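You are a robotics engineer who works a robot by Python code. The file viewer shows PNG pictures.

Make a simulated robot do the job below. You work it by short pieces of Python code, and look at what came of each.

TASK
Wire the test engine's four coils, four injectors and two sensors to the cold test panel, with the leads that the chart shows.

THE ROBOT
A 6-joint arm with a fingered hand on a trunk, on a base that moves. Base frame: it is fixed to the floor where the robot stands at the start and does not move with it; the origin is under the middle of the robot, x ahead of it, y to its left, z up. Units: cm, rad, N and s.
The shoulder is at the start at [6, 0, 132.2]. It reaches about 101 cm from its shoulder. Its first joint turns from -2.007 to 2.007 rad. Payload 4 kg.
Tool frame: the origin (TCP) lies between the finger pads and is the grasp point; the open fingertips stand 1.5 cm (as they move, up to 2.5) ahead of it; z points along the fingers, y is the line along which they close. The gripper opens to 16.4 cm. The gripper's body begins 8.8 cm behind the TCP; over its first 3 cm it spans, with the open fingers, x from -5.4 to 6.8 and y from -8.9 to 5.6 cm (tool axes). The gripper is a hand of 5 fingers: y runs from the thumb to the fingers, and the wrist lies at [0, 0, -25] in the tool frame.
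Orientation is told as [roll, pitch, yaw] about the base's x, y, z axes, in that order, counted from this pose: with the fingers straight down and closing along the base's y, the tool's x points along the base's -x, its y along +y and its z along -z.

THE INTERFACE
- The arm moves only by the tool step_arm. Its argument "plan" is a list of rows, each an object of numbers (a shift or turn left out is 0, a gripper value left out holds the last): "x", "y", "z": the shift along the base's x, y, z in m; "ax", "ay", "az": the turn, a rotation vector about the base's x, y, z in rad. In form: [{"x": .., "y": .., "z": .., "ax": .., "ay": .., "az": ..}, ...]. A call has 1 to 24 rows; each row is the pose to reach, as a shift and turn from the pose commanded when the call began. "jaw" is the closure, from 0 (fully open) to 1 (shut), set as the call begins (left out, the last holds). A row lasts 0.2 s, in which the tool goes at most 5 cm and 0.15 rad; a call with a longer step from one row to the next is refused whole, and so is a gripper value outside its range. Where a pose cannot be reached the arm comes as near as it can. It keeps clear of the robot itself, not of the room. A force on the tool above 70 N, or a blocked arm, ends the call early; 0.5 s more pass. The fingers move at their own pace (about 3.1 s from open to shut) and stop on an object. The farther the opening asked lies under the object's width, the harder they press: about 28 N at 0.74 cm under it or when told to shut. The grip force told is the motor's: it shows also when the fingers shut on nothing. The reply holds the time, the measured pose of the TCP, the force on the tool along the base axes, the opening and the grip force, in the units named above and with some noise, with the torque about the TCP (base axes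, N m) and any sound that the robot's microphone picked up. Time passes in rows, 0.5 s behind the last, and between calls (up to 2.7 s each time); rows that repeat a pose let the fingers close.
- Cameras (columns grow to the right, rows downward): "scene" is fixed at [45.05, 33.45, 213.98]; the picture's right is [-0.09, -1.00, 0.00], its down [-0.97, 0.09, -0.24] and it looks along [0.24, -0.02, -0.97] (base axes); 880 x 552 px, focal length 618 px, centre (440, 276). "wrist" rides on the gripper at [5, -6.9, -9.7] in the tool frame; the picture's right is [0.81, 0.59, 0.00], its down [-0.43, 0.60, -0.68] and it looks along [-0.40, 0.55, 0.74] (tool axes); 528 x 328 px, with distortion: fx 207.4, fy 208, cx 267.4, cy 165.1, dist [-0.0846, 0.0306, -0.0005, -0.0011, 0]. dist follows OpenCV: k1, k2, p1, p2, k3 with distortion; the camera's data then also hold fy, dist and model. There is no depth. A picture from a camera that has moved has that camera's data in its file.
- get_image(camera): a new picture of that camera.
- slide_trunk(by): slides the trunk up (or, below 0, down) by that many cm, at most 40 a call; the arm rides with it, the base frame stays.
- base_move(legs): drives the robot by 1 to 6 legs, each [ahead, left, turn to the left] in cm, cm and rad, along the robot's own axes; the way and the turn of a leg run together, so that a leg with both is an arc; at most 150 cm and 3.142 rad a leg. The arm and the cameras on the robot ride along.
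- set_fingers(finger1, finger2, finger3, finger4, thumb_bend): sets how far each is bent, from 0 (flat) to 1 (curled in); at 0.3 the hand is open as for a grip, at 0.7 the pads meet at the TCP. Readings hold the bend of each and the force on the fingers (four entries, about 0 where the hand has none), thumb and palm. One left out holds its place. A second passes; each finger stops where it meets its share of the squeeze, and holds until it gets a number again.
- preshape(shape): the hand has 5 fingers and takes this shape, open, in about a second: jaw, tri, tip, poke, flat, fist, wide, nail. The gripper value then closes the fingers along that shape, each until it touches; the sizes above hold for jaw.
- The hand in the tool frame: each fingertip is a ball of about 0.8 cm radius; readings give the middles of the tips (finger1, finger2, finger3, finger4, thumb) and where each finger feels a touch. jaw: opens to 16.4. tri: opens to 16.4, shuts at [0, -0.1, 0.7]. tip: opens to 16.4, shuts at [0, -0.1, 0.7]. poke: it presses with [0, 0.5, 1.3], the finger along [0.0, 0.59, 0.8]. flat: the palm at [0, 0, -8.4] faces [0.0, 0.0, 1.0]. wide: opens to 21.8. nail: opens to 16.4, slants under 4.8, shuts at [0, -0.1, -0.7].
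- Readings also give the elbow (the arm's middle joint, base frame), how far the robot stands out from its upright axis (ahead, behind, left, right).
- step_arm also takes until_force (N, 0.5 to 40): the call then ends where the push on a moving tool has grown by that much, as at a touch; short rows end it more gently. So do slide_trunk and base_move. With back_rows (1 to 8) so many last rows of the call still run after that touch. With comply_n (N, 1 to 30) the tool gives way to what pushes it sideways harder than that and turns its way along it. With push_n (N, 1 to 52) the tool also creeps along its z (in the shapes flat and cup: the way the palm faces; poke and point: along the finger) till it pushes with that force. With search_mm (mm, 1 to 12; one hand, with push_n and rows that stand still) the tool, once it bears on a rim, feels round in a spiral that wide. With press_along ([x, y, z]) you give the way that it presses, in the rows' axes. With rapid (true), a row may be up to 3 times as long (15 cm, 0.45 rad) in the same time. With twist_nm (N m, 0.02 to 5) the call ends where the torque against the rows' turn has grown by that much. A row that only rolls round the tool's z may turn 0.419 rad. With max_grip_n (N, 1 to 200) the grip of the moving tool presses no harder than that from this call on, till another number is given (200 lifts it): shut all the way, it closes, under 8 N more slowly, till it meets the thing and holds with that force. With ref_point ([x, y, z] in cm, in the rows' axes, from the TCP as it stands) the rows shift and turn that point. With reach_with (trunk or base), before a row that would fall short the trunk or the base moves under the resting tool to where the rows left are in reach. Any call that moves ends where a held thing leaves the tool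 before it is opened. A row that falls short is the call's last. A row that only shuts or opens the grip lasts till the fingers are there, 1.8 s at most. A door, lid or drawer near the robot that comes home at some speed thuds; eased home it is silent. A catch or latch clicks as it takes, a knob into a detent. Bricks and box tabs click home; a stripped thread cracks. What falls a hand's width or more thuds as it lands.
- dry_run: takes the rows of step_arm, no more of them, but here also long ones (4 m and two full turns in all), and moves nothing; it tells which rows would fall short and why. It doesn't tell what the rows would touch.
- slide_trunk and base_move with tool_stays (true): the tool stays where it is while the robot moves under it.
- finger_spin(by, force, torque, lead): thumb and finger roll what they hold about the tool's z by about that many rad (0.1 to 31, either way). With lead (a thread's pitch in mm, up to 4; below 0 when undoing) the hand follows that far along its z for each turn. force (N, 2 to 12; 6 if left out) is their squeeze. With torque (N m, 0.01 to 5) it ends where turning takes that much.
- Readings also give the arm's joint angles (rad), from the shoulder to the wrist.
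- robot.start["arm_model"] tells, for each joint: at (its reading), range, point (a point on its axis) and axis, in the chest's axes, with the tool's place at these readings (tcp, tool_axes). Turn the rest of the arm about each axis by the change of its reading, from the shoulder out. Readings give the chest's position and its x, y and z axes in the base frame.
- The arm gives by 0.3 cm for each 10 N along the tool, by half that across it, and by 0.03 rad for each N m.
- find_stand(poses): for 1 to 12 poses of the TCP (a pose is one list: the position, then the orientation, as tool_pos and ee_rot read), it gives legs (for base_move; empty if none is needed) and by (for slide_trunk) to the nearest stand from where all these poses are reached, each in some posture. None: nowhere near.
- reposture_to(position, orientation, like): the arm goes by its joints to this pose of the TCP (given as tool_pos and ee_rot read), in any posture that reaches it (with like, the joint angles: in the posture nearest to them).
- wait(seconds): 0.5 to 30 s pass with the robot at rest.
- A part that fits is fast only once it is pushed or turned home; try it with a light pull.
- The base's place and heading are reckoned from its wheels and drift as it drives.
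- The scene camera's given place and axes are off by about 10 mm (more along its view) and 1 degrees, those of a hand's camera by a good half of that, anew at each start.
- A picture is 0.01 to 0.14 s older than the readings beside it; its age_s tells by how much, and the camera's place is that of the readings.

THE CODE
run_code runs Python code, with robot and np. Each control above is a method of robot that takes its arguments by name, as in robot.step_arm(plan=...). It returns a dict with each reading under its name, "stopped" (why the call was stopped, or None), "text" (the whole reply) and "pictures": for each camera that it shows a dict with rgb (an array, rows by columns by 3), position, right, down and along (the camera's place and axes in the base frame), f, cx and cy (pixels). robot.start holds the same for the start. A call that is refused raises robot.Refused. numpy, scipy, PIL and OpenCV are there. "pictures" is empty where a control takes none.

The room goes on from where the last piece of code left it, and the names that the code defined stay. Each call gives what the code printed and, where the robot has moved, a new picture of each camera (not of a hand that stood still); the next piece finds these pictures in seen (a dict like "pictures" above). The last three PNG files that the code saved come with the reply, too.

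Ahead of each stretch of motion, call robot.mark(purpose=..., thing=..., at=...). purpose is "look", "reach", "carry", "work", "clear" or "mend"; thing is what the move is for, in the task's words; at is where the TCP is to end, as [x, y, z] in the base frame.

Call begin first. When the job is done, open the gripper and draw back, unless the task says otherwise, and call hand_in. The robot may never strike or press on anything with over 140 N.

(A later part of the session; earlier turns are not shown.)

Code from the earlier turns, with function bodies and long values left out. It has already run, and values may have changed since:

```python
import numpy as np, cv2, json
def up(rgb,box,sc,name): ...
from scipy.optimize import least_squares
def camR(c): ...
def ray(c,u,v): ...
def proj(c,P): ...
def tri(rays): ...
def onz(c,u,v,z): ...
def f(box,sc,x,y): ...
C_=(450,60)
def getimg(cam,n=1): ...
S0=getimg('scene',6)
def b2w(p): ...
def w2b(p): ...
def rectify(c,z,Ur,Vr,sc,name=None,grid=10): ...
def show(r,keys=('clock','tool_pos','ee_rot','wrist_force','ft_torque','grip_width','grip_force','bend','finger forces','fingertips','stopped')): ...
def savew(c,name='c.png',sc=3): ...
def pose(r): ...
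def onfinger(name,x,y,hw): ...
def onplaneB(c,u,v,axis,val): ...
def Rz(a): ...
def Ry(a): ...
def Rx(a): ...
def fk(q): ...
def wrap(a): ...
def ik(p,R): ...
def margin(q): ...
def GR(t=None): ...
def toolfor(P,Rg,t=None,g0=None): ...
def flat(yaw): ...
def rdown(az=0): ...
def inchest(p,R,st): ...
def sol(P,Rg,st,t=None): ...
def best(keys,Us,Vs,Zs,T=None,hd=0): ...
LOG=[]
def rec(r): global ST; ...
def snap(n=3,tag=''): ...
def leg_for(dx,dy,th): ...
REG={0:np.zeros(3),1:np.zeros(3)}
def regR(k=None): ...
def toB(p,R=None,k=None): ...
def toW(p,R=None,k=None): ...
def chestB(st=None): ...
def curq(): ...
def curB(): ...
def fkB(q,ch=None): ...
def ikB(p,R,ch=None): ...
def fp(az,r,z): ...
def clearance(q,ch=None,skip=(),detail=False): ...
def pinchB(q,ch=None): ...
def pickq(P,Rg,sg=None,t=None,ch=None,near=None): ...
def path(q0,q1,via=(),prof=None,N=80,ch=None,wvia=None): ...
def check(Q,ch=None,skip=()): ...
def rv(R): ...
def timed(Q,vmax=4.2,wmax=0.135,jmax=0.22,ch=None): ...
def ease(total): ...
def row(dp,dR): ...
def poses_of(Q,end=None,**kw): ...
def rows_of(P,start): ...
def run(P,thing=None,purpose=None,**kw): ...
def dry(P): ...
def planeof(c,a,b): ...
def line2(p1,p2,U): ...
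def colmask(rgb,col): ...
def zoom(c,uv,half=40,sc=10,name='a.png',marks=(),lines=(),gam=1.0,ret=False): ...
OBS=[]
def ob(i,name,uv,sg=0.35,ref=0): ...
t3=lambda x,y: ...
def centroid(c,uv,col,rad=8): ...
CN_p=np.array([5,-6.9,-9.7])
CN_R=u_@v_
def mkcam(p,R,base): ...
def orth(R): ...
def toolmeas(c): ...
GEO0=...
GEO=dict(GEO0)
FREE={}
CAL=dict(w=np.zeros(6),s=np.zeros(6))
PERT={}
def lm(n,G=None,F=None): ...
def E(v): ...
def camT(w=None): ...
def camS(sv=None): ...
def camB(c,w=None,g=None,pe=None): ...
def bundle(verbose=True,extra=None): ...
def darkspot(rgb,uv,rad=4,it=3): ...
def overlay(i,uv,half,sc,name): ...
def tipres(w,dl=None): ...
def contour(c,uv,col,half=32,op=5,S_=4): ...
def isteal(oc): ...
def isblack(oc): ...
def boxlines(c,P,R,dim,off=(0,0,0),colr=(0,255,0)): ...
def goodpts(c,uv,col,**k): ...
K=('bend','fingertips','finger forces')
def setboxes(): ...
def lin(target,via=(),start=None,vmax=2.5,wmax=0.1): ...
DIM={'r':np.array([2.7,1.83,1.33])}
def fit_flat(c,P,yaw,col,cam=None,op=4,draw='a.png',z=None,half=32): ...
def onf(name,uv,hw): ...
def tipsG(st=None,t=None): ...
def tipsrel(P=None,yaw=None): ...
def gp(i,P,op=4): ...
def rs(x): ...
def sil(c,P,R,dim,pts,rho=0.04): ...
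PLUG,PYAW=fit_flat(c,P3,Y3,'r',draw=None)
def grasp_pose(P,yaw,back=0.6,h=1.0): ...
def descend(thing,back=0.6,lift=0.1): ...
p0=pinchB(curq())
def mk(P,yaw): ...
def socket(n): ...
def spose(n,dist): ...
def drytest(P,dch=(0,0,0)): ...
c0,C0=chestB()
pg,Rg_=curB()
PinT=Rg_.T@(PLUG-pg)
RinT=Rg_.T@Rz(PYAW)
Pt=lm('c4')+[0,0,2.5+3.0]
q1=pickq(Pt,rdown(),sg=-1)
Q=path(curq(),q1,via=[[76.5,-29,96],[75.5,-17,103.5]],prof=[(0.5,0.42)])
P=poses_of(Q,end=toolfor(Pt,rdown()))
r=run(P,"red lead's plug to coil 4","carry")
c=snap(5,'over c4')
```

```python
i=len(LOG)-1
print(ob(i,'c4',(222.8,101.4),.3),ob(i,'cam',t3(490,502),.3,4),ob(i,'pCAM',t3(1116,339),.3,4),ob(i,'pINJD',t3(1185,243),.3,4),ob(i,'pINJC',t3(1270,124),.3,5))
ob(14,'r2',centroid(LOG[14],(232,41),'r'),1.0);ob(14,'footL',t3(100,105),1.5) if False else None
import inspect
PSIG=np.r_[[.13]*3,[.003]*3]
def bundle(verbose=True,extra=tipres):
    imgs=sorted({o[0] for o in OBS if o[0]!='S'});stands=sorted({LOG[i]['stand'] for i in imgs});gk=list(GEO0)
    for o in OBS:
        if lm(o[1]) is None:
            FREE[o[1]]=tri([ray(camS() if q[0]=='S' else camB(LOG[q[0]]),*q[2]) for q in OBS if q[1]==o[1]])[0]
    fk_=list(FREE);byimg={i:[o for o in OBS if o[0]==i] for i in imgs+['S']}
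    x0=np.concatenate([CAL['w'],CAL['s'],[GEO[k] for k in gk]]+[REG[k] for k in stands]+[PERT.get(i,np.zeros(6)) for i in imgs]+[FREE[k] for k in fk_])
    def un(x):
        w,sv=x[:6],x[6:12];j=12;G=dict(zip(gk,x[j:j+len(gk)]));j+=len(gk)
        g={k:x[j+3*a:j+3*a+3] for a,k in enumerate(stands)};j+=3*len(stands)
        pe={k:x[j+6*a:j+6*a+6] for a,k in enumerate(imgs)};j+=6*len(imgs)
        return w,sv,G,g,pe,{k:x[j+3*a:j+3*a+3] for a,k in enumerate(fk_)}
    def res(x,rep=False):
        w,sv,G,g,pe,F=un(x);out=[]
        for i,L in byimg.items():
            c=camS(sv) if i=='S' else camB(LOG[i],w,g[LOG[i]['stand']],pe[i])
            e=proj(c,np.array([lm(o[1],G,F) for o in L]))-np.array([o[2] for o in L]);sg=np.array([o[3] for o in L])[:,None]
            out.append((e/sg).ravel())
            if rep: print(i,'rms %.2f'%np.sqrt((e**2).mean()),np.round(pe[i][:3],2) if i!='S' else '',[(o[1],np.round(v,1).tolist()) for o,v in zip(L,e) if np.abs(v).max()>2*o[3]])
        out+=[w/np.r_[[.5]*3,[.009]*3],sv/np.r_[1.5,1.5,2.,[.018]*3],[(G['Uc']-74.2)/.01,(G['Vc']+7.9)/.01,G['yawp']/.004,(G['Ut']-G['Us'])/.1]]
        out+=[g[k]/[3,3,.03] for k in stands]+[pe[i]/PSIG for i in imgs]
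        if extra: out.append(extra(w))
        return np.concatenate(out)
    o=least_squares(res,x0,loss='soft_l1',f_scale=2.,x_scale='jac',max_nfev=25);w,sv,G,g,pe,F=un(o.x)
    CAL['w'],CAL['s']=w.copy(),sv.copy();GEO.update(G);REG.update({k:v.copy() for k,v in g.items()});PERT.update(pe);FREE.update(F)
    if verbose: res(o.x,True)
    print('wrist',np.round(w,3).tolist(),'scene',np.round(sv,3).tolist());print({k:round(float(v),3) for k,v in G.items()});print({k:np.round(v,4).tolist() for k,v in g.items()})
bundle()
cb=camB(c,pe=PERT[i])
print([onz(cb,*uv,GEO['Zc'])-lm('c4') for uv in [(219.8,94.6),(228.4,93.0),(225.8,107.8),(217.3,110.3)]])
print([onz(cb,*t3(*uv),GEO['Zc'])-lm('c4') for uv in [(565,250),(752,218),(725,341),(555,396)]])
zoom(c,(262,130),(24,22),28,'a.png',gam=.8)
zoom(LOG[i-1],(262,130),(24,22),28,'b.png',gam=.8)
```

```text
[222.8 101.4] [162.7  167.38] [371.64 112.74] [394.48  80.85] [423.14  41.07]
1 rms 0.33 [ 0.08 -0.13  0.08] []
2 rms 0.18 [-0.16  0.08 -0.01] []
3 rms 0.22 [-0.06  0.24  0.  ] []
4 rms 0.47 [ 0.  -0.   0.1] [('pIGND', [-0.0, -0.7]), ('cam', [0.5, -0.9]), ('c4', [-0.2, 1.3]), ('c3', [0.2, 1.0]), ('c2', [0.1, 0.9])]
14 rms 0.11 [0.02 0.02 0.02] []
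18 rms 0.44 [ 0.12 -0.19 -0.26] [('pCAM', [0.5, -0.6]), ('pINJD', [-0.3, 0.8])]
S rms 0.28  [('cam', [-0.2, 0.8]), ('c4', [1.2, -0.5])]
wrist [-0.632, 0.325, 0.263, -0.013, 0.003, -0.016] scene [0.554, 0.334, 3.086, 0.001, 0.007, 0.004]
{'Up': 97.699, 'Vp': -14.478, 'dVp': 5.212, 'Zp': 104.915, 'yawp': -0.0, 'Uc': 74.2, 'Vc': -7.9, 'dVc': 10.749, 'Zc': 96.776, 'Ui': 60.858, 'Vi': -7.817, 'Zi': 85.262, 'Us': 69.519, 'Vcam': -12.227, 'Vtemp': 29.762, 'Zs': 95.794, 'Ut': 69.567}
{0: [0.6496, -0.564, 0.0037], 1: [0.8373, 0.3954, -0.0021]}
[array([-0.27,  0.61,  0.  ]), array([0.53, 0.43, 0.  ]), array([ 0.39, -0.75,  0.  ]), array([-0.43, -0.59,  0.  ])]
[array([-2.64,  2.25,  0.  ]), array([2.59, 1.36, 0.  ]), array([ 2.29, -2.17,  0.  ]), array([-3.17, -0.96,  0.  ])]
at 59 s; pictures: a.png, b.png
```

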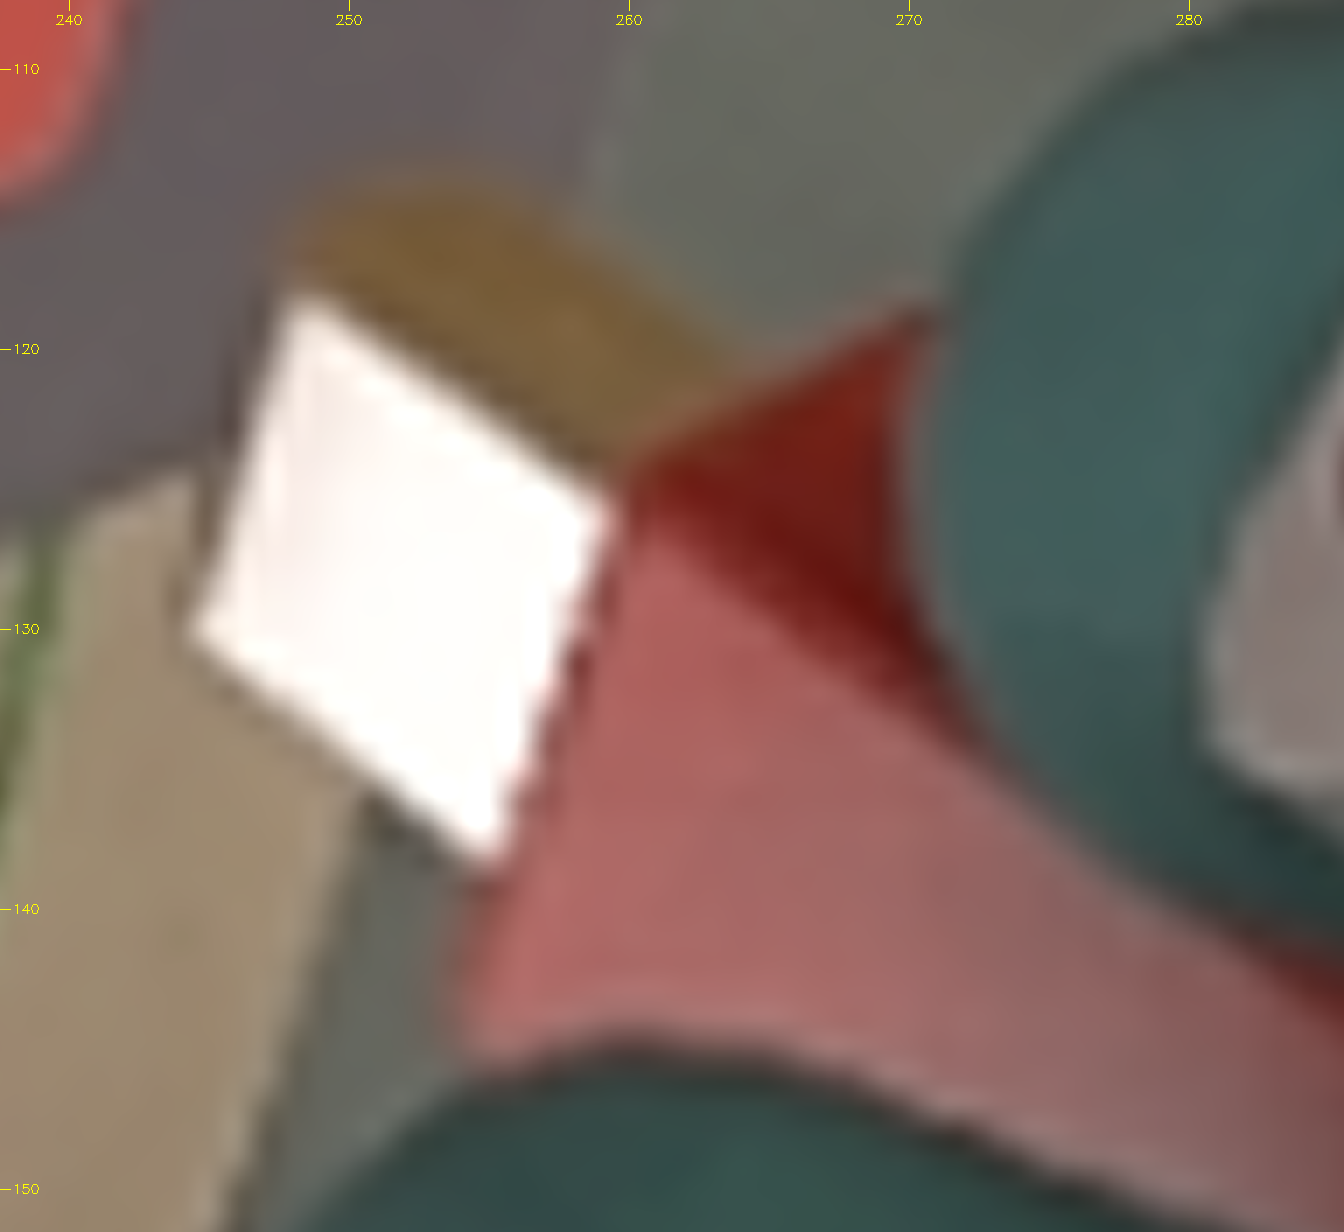

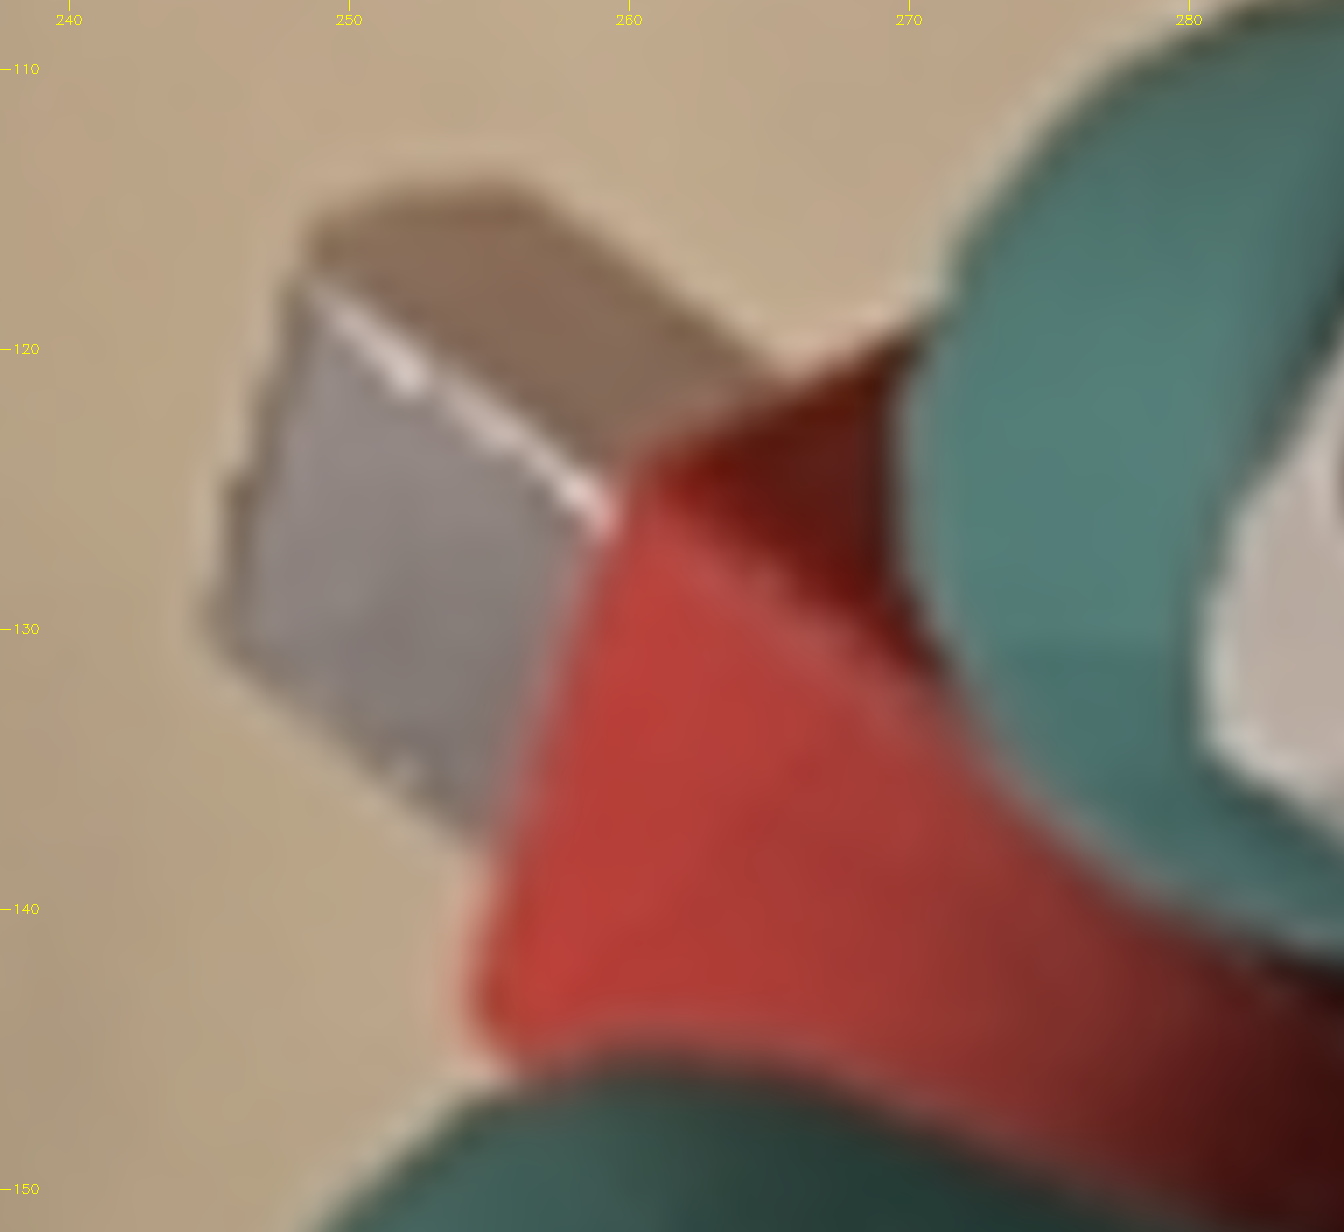

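```python
for a,b in [((297,0),(365,435)),((860,0),(765,310))]:
    A,B=onz(cb,*t3(*a),93.3),onz(cb,*t3(*b),93.3);print(A,B,np.degrees(np.arctan2((A-B)[0],(A-B)[1])))
L=boxlines(cb,lm('c4')-[0,0,1.5],np.eye(3),[5.6,3.5,3])+boxlines(cb,lm('cam')-[0,0,1.3],np.eye(3),[3,3,2.6])
zoom(c,(195,115),(90,80),8,'a.png',gam=.8,lines=L)
zoom(S0,(490,290),(45,35),16,'b.png',gam=.8,lines=boxlines(camS(),lm('c4')-[0,0,1.5],np.eye(3),[5.6,3.5,3])+boxlines(camS(),lm('cam')-[0,0,1.3],np.eye(3),[3,3,2.6]))
zoom(LOG[1],(385,190),(45,35),16,'c.png',gam=.8,lines=boxlines(camB(LOG[1],pe=PERT[1]),lm('c4')-[0,0,1.5],np.eye(3),[5.6,3.5,3]))
```

```text
[69.86 -2.9  93.3 ] [ 68.25 -10.96  93.3 ] 11.271937856008009
[84.91 -3.46 93.3 ] [ 83.29 -14.06  93.3 ] 8.715853721601578
at 59 s; pictures: a.png, b.png, c.png
```

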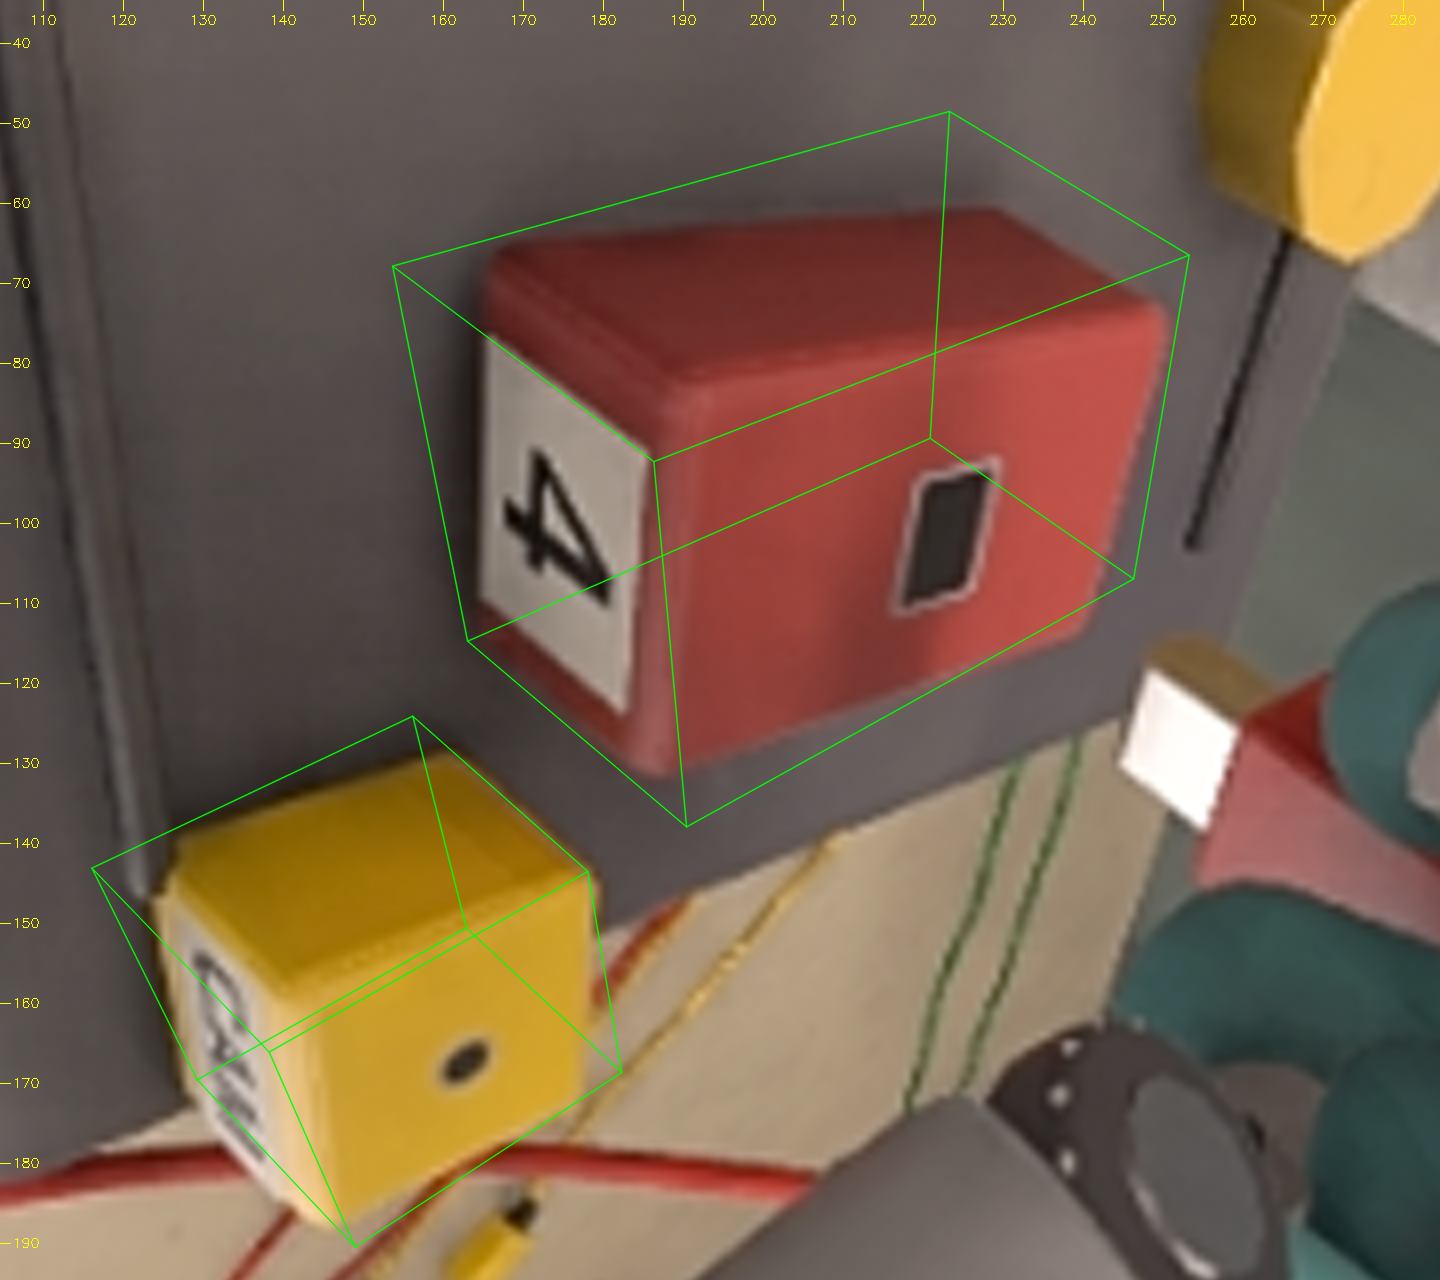

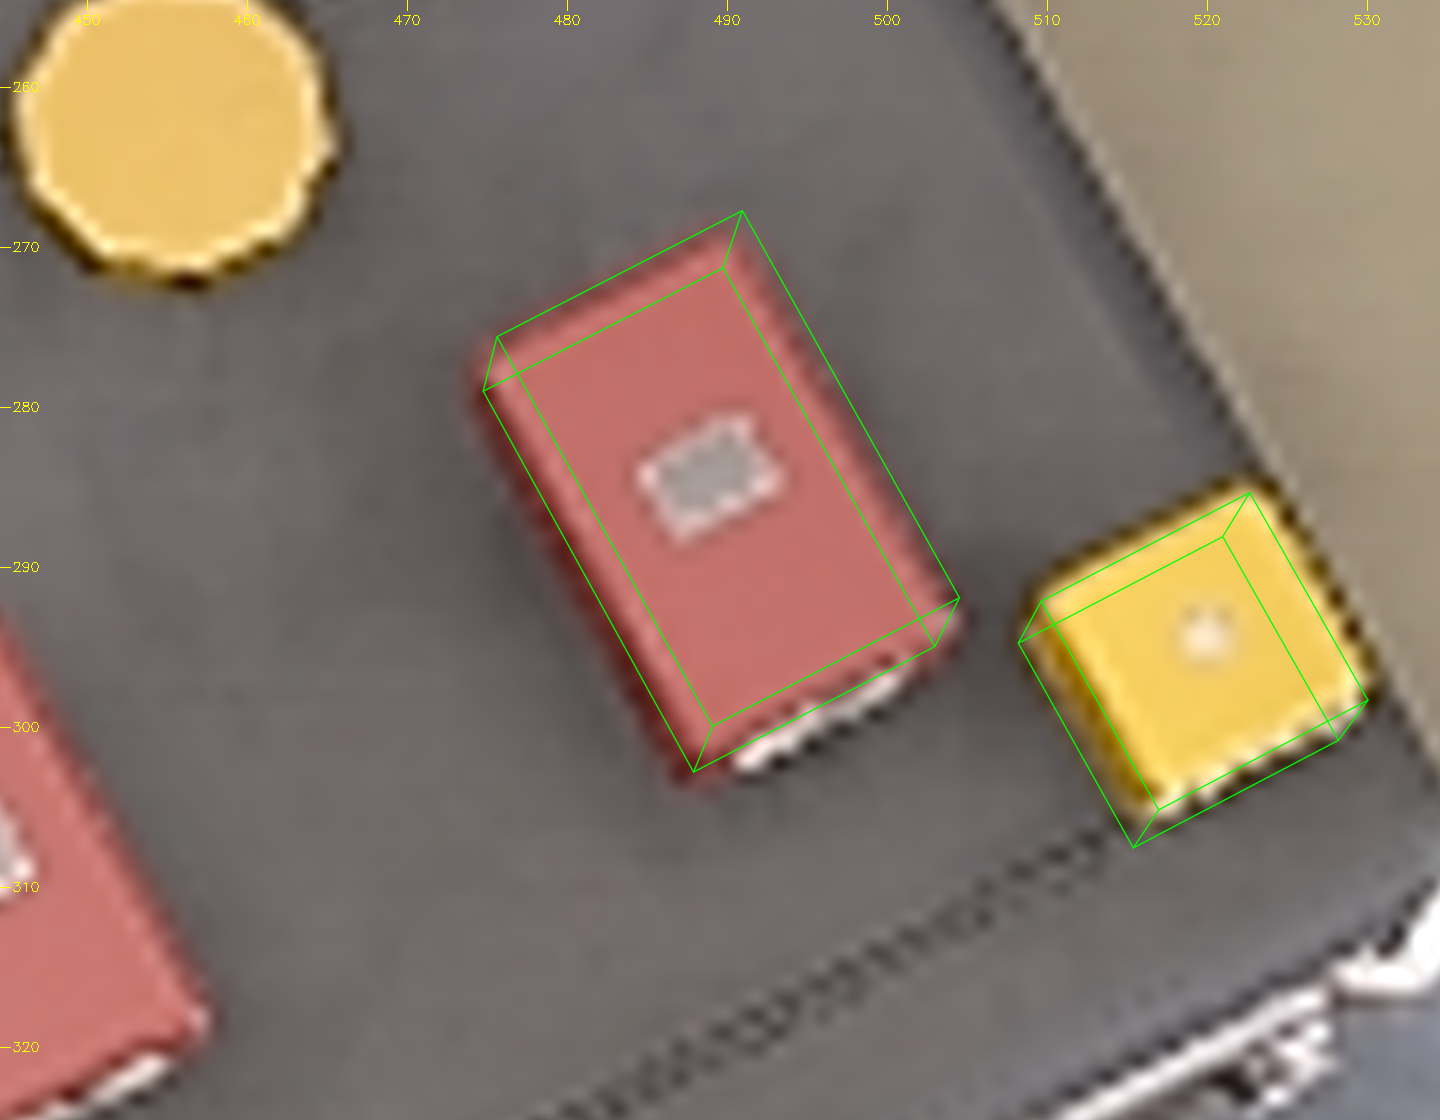

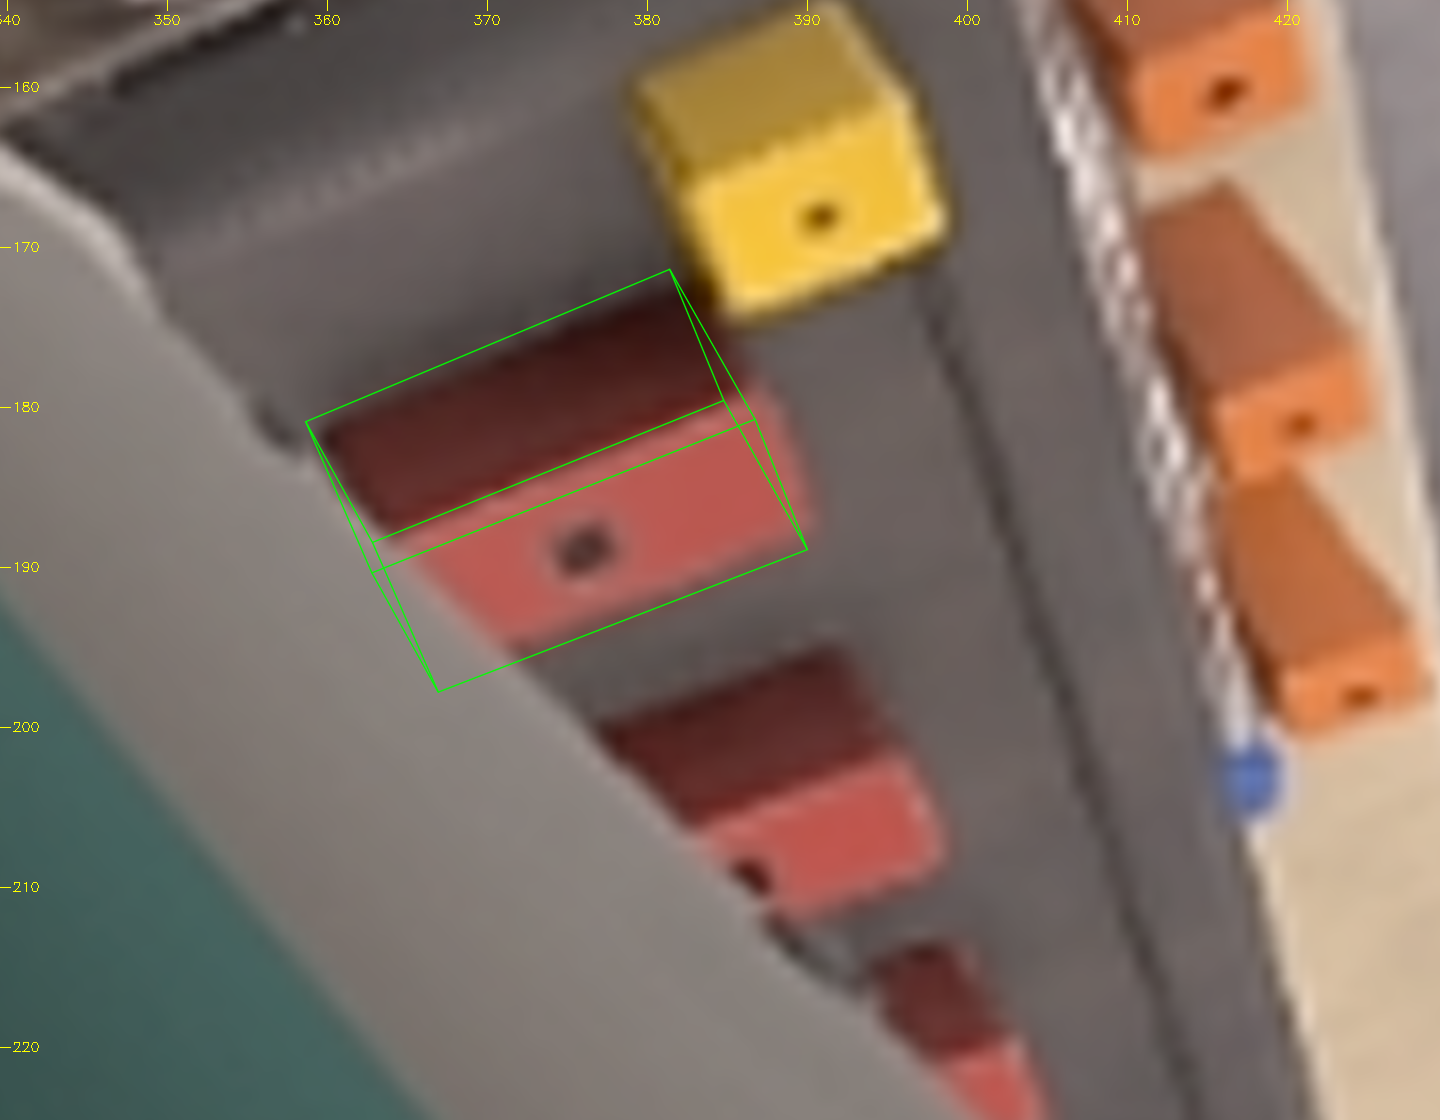

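```python
i=18
uvs={o[1]:o[2] for o in OBS if o[0]==i};OBS[:]=[o for o in OBS if o[0]!=i];PERT.pop(i)
bundle(False)
pts=[(lm('c4'),uvs['c4']),(lm('cam'),uvs['cam']),(lm('pINJD'),uvs['pCAM']),(lm('pINJC'),uvs['pINJD']),(lm('pINJB'),uvs['pINJC']),(onz(camS(),*f(C_,5,799,662),74.6),t3(497,577)),(onz(camS(),*f(C_,5,896,769),74.6),t3(423,628))]
X=np.array([a for a,b in pts]);Y=np.array([b for a,b in pts])
print(proj(camB(c),X)-Y)
o=least_squares(lambda x:(proj(camB(c,pe=x),X)-Y).ravel(),np.zeros(6));print(o.x.round(3).tolist(),o.fun.round(1))
pT,RT=pose(c['st']);print(c['st']['ee_rot'],c['st']['tool_pos'],c['position'],pT+RT@CN_p);print(camR(c));print(RT@CN_R)
print(fkB(curq())[1]-curB()[1])
```

```text
wrist [-0.591, 0.383, 0.212, -0.008, 0.001, -0.014] scene [0.253, 0.129, 1.891, -0.0, 0.004, 0.003]
{'Up': 97.422, 'Vp': -14.608, 'dVp': 5.172, 'Zp': 104.807, 'yawp': -0.001, 'Uc': 74.2, 'Vc': -7.9, 'dVc': 10.626, 'Zc': 96.275, 'Ui': 60.953, 'Vi': -7.913, 'Zi': 85.108, 'Us': 69.584, 'Vcam': -12.41, 'Vtemp': 29.278, 'Zs': 95.91, 'Ut': 69.568}
{0: [0.8665, -0.3966, 0.0046], 1: [0.648, 0.1079, 0.0038]}
[[-5.25 -0.28]
 [-6.57 -0.06]
 [-0.66 -0.1 ]
 [-0.17 -0.43]
 [ 0.4  -0.86]
 [-1.57 -1.34]
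 [-1.56 -1.8 ]]
[-0.409, -0.027, -0.174, 0.008, -0.004, 0.005] [ 0.1  0.2 -0.1 -0.2  0.1  0.   0.1 -0.1 -0.1 -0.  -0.1  0.2  0.1 -0.2]
[0.82, 0.488, -1.592] [69.81, 20.34, 102.1] [ 58.02  24.18 105.77] [ 58.09  24.27 105.83]
[[ 0.41 -0.11  0.91]
 [ 0.5  -0.8  -0.32]
 [ 0.76  0.59 -0.28]]
[[ 0.41 -0.1   0.91]
 [ 0.51 -0.8  -0.32]
 [ 0.76  0.59 -0.28]]
[[ 0. -0.  0.]
 [-0. -0.  0.]
 [ 0. -0.  0.]]
at 59 s; pictures: none, as the robot has not moved
```

```python
for n,k in [('c4','c4'),('cam','cam'),('pINJD','pCAM'),('pINJC','pINJD'),('pINJB','pINJC')]: ob(18,n,uvs[k],.3)
PSIG=np.r_[[.15]*3,[.003]*3]
bundle();setboxes();ZT=73.95
cb=camB(c,pe=PERT[18])
print(np.array([onz(cb,*uv,GEO['Zc'])-lm('c4') for uv in [(219.8,94.6),(228.4,93.0),(225.8,107.8),(217.3,110.3)]]))
# held plug: features clicked in the 'lifted'/'over c4' pictures
def touches(st=None):
    st=ST if st is None else st
    l=[x_ for x_ in st['text'].split('\n') if x_.startswith('touch:')]
    return eval(l[0][6:].replace('-,','None,').replace('-]','None]')) if l else [None]*5
print(touches())
ct=camT();Gr=GR()
mid=0.5*(np.array(tipsG()[0])+(np.array(touches()[0])+touches()[2])/2);print('mid',mid,mid@Gr)
def onside(uv,lat):
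    o,d_=ray(ct,*uv);n=Gr[:,1];t=((mid-o)@n+lat)/(d_@n);return (o+t*d_-mid)@Gr
for nm,uv,lat in [('shell top R',(248.2,117.2),-.55),('shell top L',(244.3,130.2),.55),('shell bot R',(255.6,113.6),-.55),('shell edge R',(259.3,125.3),-.55),('shell edge L',(255,138.3),.55),('body top R',(260.2,124.5),-.9),('body top L',(253.3,145),.9),('body back top R',(294,147.5),-.9)]:
    print(nm,onside(uv,lat))
```

```text
1 rms 0.27 [ 0.09 -0.06 -0.08] []
2 rms 0.15 [-0.   -0.01  0.07] []
3 rms 0.16 [0.03 0.1  0.08] []
4 rms 0.16 [ 0.   -0.    0.02] []
14 rms 0.08 [ 0.02 -0.02 -0.01] []
18 rms 0.04 [-0.15 -0.01 -0.09] []
S rms 0.14  []
wrist [-0.552, 0.397, 0.186, -0.008, 0.002, -0.008] scene [0.527, 0.033, 1.87, 0.0, 0.006, 0.003]
{'Up': 97.405, 'Vp': -14.621, 'dVp': 5.167, 'Zp': 104.822, 'yawp': -0.0, 'Uc': 74.2, 'Vc': -7.9, 'dVc': 10.611, 'Zc': 96.336, 'Ui': 60.938, 'Vi': -7.916, 'Zi': 85.205, 'Us': 69.573, 'Vcam': -12.436, 'Vtemp': 29.22, 'Zs': 96.011, 'Ut': 69.563}
{0: [0.7267, -0.5392, 0.0099], 1: [0.3626, -0.2771, 0.0092]}
[[-0.46  0.64  0.  ]
 [ 0.41  0.61  0.  ]
 [ 0.5  -0.66  0.  ]
 [-0.39 -0.66  0.  ]]
[[1.04, -0.16, 1.08], None, [-0.44, 0.93, 1.1], None, None]
mid [0.31 0.42 1.13] [ 0.26 -0.01 -1.22]
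shell top R [ 2.46 -0.55  0.23]
shell top L [2.5  0.55 0.16]
shell bot R [ 2.53 -0.55 -0.64]
shell edge R [ 1.49 -0.55  0.24]
shell edge L [1.5  0.55 0.17]
body top R [ 1.24 -0.9   0.63]
body top L [1.33 0.9  0.41]
body back top R [-1.27 -0.9   0.52]
at 59 s; pictures: none, as the robot has not moved
```

```python
from scipy.ndimage import map_coordinates,gaussian_filter
# plug model: m=(L,W,H, tipx, Ws, Hs); round pin if Hs is None-like (<0)
def segs(m,camp):
    L,W,H,tx,Ws,Hs=m;out=[]
    def box(x0,x1,w,h,skipback,tag):
        lo=np.array([x0,-w/2,-h/2]);hi=np.array([x1,w/2,h/2])
        vis={(a,sg):(camp[a]>hi[a] if sg else camp[a]<lo[a]) for a in range(3) for sg in(0,1)}
        for a in range(3):
            b,c_=[k for k in range(3) if k!=a]
            for sb in(0,1):
                for sc in(0,1):
                    if skipback and ((b==0 and sb==0) or (c_==0 and sc==0)): continue
                    nv=vis[(b,sb)]+0+vis[(c_,sc)]
                    if nv==0: continue
                    A=np.zeros(3);A[b]=(lo,hi)[sb][b];A[c_]=(lo,hi)[sc][c_];B=A.copy();A[a]=lo[a];B[a]=hi[a];out.append((A,B,tag,nv))
    box(-L/2,L/2,W,H,False,'b')
    if Hs>0: box(L/2,tx,Ws,Hs,True,'s')
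    else:
        v=np.array([0,camp[1],camp[2]]);v/=np.linalg.norm(v);n=np.array([0,-v[2],v[1]])*Ws/2
        for sg in(1,-1): out.append((np.array([L/2,0,0])+sg*n,np.array([tx,0,0])+sg*n,'s',1))
        out.append((np.array([tx,0,0])+n*.7,np.array([tx,0,0])-n*.7,'t',1))
    return out
def samples(m,camp,step=0.11):
    S=[]
    for j,(A,B,tag,nv) in enumerate(segs(m,camp)):
        ln=np.linalg.norm(B-A);mg=0.16 if tag=='b' else(0.1 if tag=='s' else 0.0);n=max(3,int((ln-2*mg)/step))
        for u in np.linspace(mg/ln,1-mg/ln,n):
            P=A+(B-A)*u
            if tag!='b':
                hb=np.array(m[:3])/2+0.1;dv=camp-P;t1=(-hb-P)/dv;t2=(hb-P)/dv
                if np.minimum(t1,t2).max()<np.maximum(t1,t2).min() and np.maximum(t1,t2).min()>0: continue
            S.append((j,u,nv))
    return S
def fingermask(c):
    x=cv2.GaussianBlur(c['rgb'],(0,0),.7).astype(float);r_,g_,b_=x[...,0],x[...,1],x[...,2]
    m=((g_>r_*1.13+2)&(b_>0.82*g_)&(b_<1.12*g_)).astype(np.uint8);m=cv2.morphologyEx(m,cv2.MORPH_OPEN,np.ones((3,3),np.uint8))
    return cv2.dilate(m,np.ones((3,3),np.uint8))
def edgefind(c,cam,P,R,m,rng,mask):
    camp=R.T@(cam['position']-P);sg=segs(m,camp);img=np.sqrt(c['rgb'].astype(float)+6);res=[]
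    ts=np.arange(-rng-.75,rng+.76,.25)
    for j,u,nv in samples(m,camp):
        A,B=sg[j][:2];a,b=proj(cam,P+np.array([A,B])@R.T);p=proj(cam,P+R@(A+(B-A)*u));t=(b-a)/np.linalg.norm(b-a);n=np.array([-t[1],t[0]])
        if not(3<p[0]<524 and 3<p[1]<324): continue
        if any(mask[int(round(q[1])),int(round(q[0]))] for q in(p,p+n*1.2,p-n*1.2)): continue
        pr=0
        for w in(-.8,0,.8):
            xy=p+w*t+ts[:,None]*n;pr=pr+np.stack([map_coordinates(img[...,k],[xy[:,1],xy[:,0]],order=1) for k in range(3)],1)/3
        g=np.linalg.norm(pr[6:]-pr[:-6],axis=1);tt=ts[3:-3];k=int(np.argmax(g*np.exp(-tt**2/(2*(1.2*rng)**2))))
        if k in(0,len(g)-1) or g[k]<0.55: continue
        lo,hi=max(k-3,0),min(k+4,len(g));w=np.clip(g[lo:hi]-.75*g[k],0,None);off=(w*tt[lo:hi]).sum()/w.sum()
        res.append((j,u,p+off*n,n,min(1.,g[k]/2.)*(1. if nv==1 else .6)))
    return camp,res
def edgeres(cam,P,R,m,camp,res):
    if not res: return np.zeros(0)
    sg=segs(m,camp);X=np.array([sg[j][0]+(sg[j][1]-sg[j][0])*u for j,u,*_ in res]);p=proj(cam,P+X@R.T)
    return ((p-np.array([r_[2] for r_ in res]))*np.array([r_[3] for r_ in res])).sum(1)*np.array([r_[4] for r_ in res])
def modellines(cam,P,R,m,colr=(0,255,0)):
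    return [tuple(proj(cam,P+np.array([A,B])@R.T))+(colr,) for A,B,_,_ in segs(m,R.T@(cam['position']-P))]
MOD={'r':np.array([2.6,1.78,1.25,2.5,1.15,.82])}
views=[(3,[77.1,-34.7],.97),(7,[77.1,-34.7],.97),(7,[83.45,-31.9],1.02),(14,[77.7,-34.7],1.),(15,[77.7,-34.7],1.),(15,[83.45,-31.9],1.02),(17,[83.45,-31.9],1.02),(11,[83.45,-31.9],1.02)]
ps=[]
for i,xy,yw in views:
    Pn,y_=fit_flat(LOG[i],xy,yw,'r',draw=None);ps.append([Pn[0],Pn[1],y_])
x=np.r_[MOD['r'],np.ravel(ps)];masks={i:fingermask(LOG[i]) for i,_,_ in views}
def PR(x,k): return np.array([x[6+3*k],x[7+3*k],ZT+x[2]/2]),Rz(x[8+3*k])
for rng in(2.,1.5,1.25):
    F=[edgefind(LOG[i],camB(LOG[i]),*PR(x,k),x[:6],rng,masks[i]) for k,(i,_,_) in enumerate(views)]
    o=least_squares(lambda x:np.concatenate([edgeres(camB(LOG[i]),*PR(x,k),x[:6],*F[k]) for k,(i,_,_) in enumerate(views)]),x,loss='cauchy',f_scale=.35);x=o.x
    print(x[:6],np.degrees(x[8::3]),np.median(np.abs(o.fun)))
MOD['r']=x[:6].copy()
zoom(LOG[15],(272,140),(36,30),18,'a.png',gam=.8,marks=[r_[2] for r_ in F[4][1]],lines=modellines(camB(LOG[15]),*PR(x,4),x[:6]))
```

```text
flat fit [ 76.95 -34.73  74.53] yaw 52.9 n 89 med 0.25
flat fit [ 77.02 -34.72  74.53] yaw 52.7 n 34 med 0.14
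flat fit [ 83.49 -32.19  74.53] yaw 53.3 n 78 med 0.13
flat fit [ 77.54 -34.72  74.53] yaw 57.2 n 83 med 0.17
flat fit [ 77.53 -34.72  74.53] yaw 56.9 n 30 med 0.1
flat fit [ 83.23 -31.91  74.53] yaw 60.0 n 119 med 0.23
flat fit [ 83.27 -32.03  74.53] yaw 59.1 n 86 med 0.16
flat fit [ 83.53 -32.25  74.53] yaw 60.3 n 76 med 0.09
[2.66 1.78 1.24 2.54 1.2  0.74] [52.17 52.76 52.88 57.32 56.52 59.68 59.71 60.04] 0.17581607971775454
[2.67 1.78 1.24 2.55 1.2  0.73] [52.08 52.78 52.76 57.38 56.55 59.64 59.47 59.93] 0.1645385842977384
[2.67 1.78 1.24 2.55 1.2  0.73] [52.09 52.86 52.75 57.36 56.41 59.61 59.64 59.92] 0.15814581174594528
at 59 s; pictures: a.png
```

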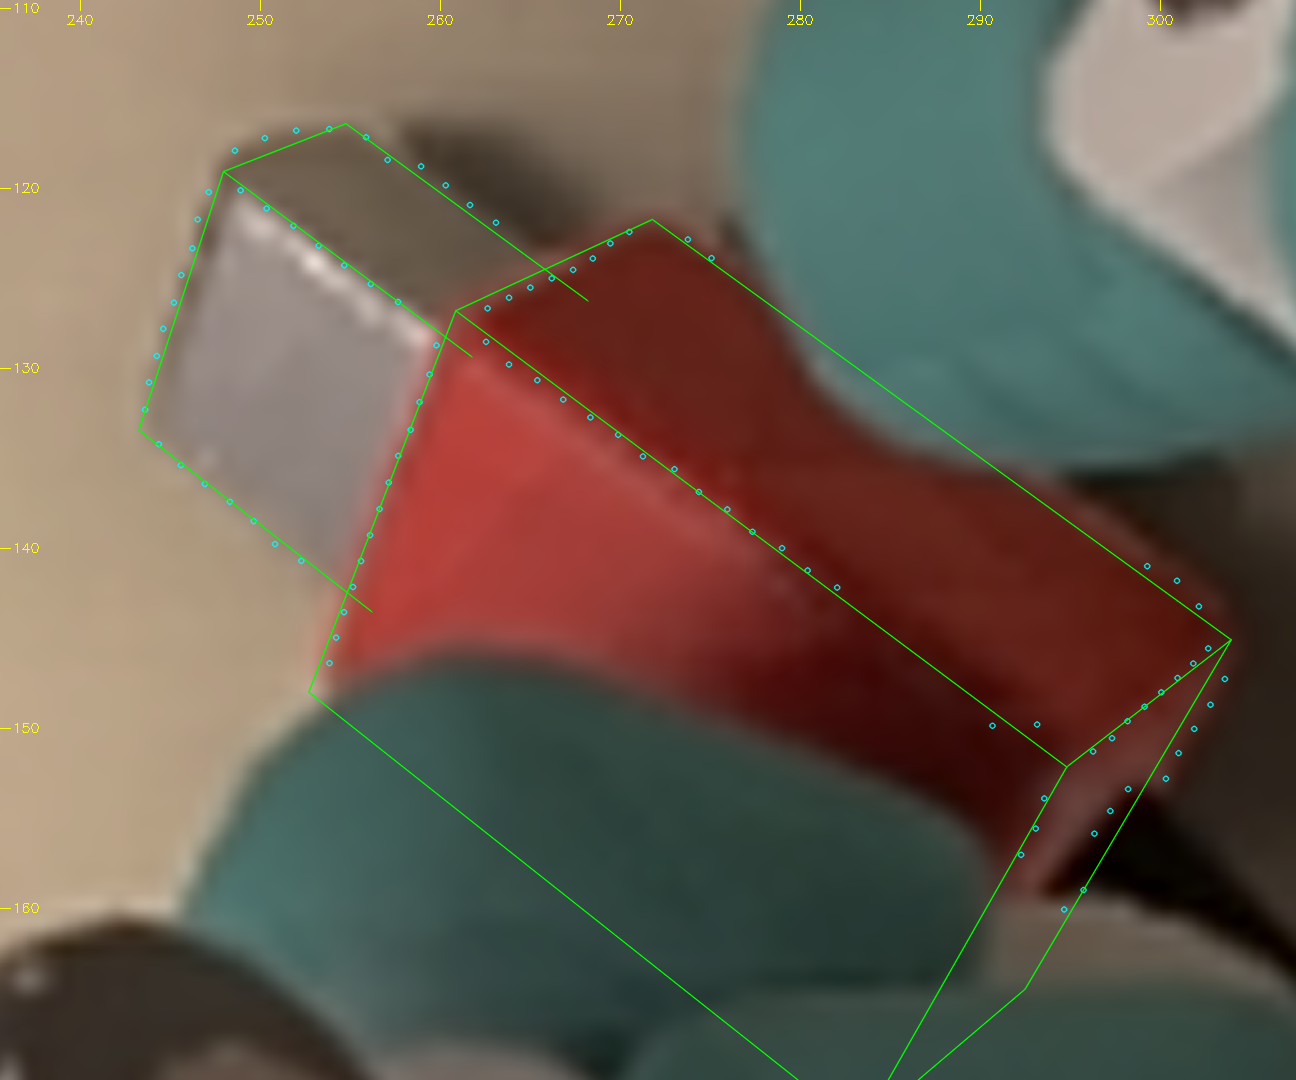

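```python
def pinchmid(st=None):
    st=ST if st is None else st;m=np.array(tipsG(st)[0]);t=touches(st)
    if t[0] is not None and t[2] is not None: m=0.5*m+0.25*(np.array(t[0])+t[2])
    return m
def fit_held(cs,col,init=None,draw='a.png',rngs=(3.,2.,1.5,1.25),prior=None,multi=True):
    """returns plug centre and axes in the tool frame"""
    cs=cs if isinstance(cs,list) else [cs];ct=camT();Gr=GR();m=MOD[col]
    mid=np.mean([pinchmid(c_['st']) for c_ in cs],0);mk_=[fingermask(c_) for c_ in cs]
    def PRx(x): return mid+Gr@x[:3],Gr@E(x[3:])
    pr=np.zeros(6) if prior is None else np.array(prior,float)
    def pri(x):
        Pp,Rp=PRx(x);return np.r_[((mid-Pp)@Rp[:,1])/.06,(x[3:]-pr[3:])/np.array([.12,.10,.05])]*.35
    if init is not None: starts=[np.r_[Gr.T@(init[0]-mid),rv(Gr.T@init[1])]]
    else: starts=[np.array([a,0,b,r_,0,0]) for a in((-.1,.25,.6) if multi else (.2,)) for b in(-.15,-.4) for r_ in(0,)]
    out=[]
    for x in starts:
        for rng in rngs:
            F=[edgefind(c_,ct,*PRx(x),m,rng,k_) for c_,k_ in zip(cs,mk_)]
            o=least_squares(lambda x:np.concatenate([edgeres(ct,*PRx(x),m,*F_)/np.sqrt(len(cs)) for F_ in F]+[pri(x)]),x,loss='cauchy',f_scale=.4);x=o.x
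        e=np.concatenate([edgeres(ct,*PRx(x),m,*F_) for F_ in F]);w=np.concatenate([[r_[4] for r_ in F_[1]] for F_ in F])
        out.append(((w*np.exp(-(e/w/.5)**2)).sum()/len(cs),x,F,o))
    sc,x,F,o=max(out,key=lambda t:t[0]);Pp,Rp=PRx(x);sd=.35*np.sqrt(np.abs(np.diag(np.linalg.pinv(o.jac.T@o.jac))))*2
    print('held: centre',x[:3].round(2),'roll,pitch,yaw',np.degrees(x[3:]).round(1),'sd',np.degrees(sd[3:]).round(1),'tip',(Gr.T@(Pp+Rp[:,0]*m[3]-mid)).round(2),'score %.0f'%sc)
    if draw: zoom(cs[-1],(268,136),(38,30),16,draw,gam=.8,marks=[r_[2] for r_ in F[-1][1]],lines=modellines(ct,Pp,Rp,m))
    return Pp,Rp
for i in(16,17,18): H=fit_held(LOG[i],'r',draw='abc'[i-16]+'.png')
H=fit_held([LOG[17],LOG[18]],'r',draw=None)
```

```text
held: centre [-0.04  0.    0.05] roll,pitch,yaw [-2.5  0.2 -1.5] sd [1.7 1.5 1.2] tip [ 2.51 -0.07  0.04] score 41
held: centre [ 0.13  0.15 -0.33] roll,pitch,yaw [-5.   1.3 -0.4] sd [1.4 1.3 1. ] tip [ 2.67  0.13 -0.39] score 50
held: centre [ 0.39  0.52 -0.9 ] roll,pitch,yaw [-7.3  0.4 -0.4] sd [1.6 1.4 1. ] tip [ 2.94  0.51 -0.91] score 52
held: centre [ 0.44  0.58 -0.96] roll,pitch,yaw [-5.5 -0.7 -1.5] sd [1.7 1.2 1. ] tip [ 2.99  0.52 -0.93] score 44
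at 59 s; pictures: a.png, b.png, c.png
```

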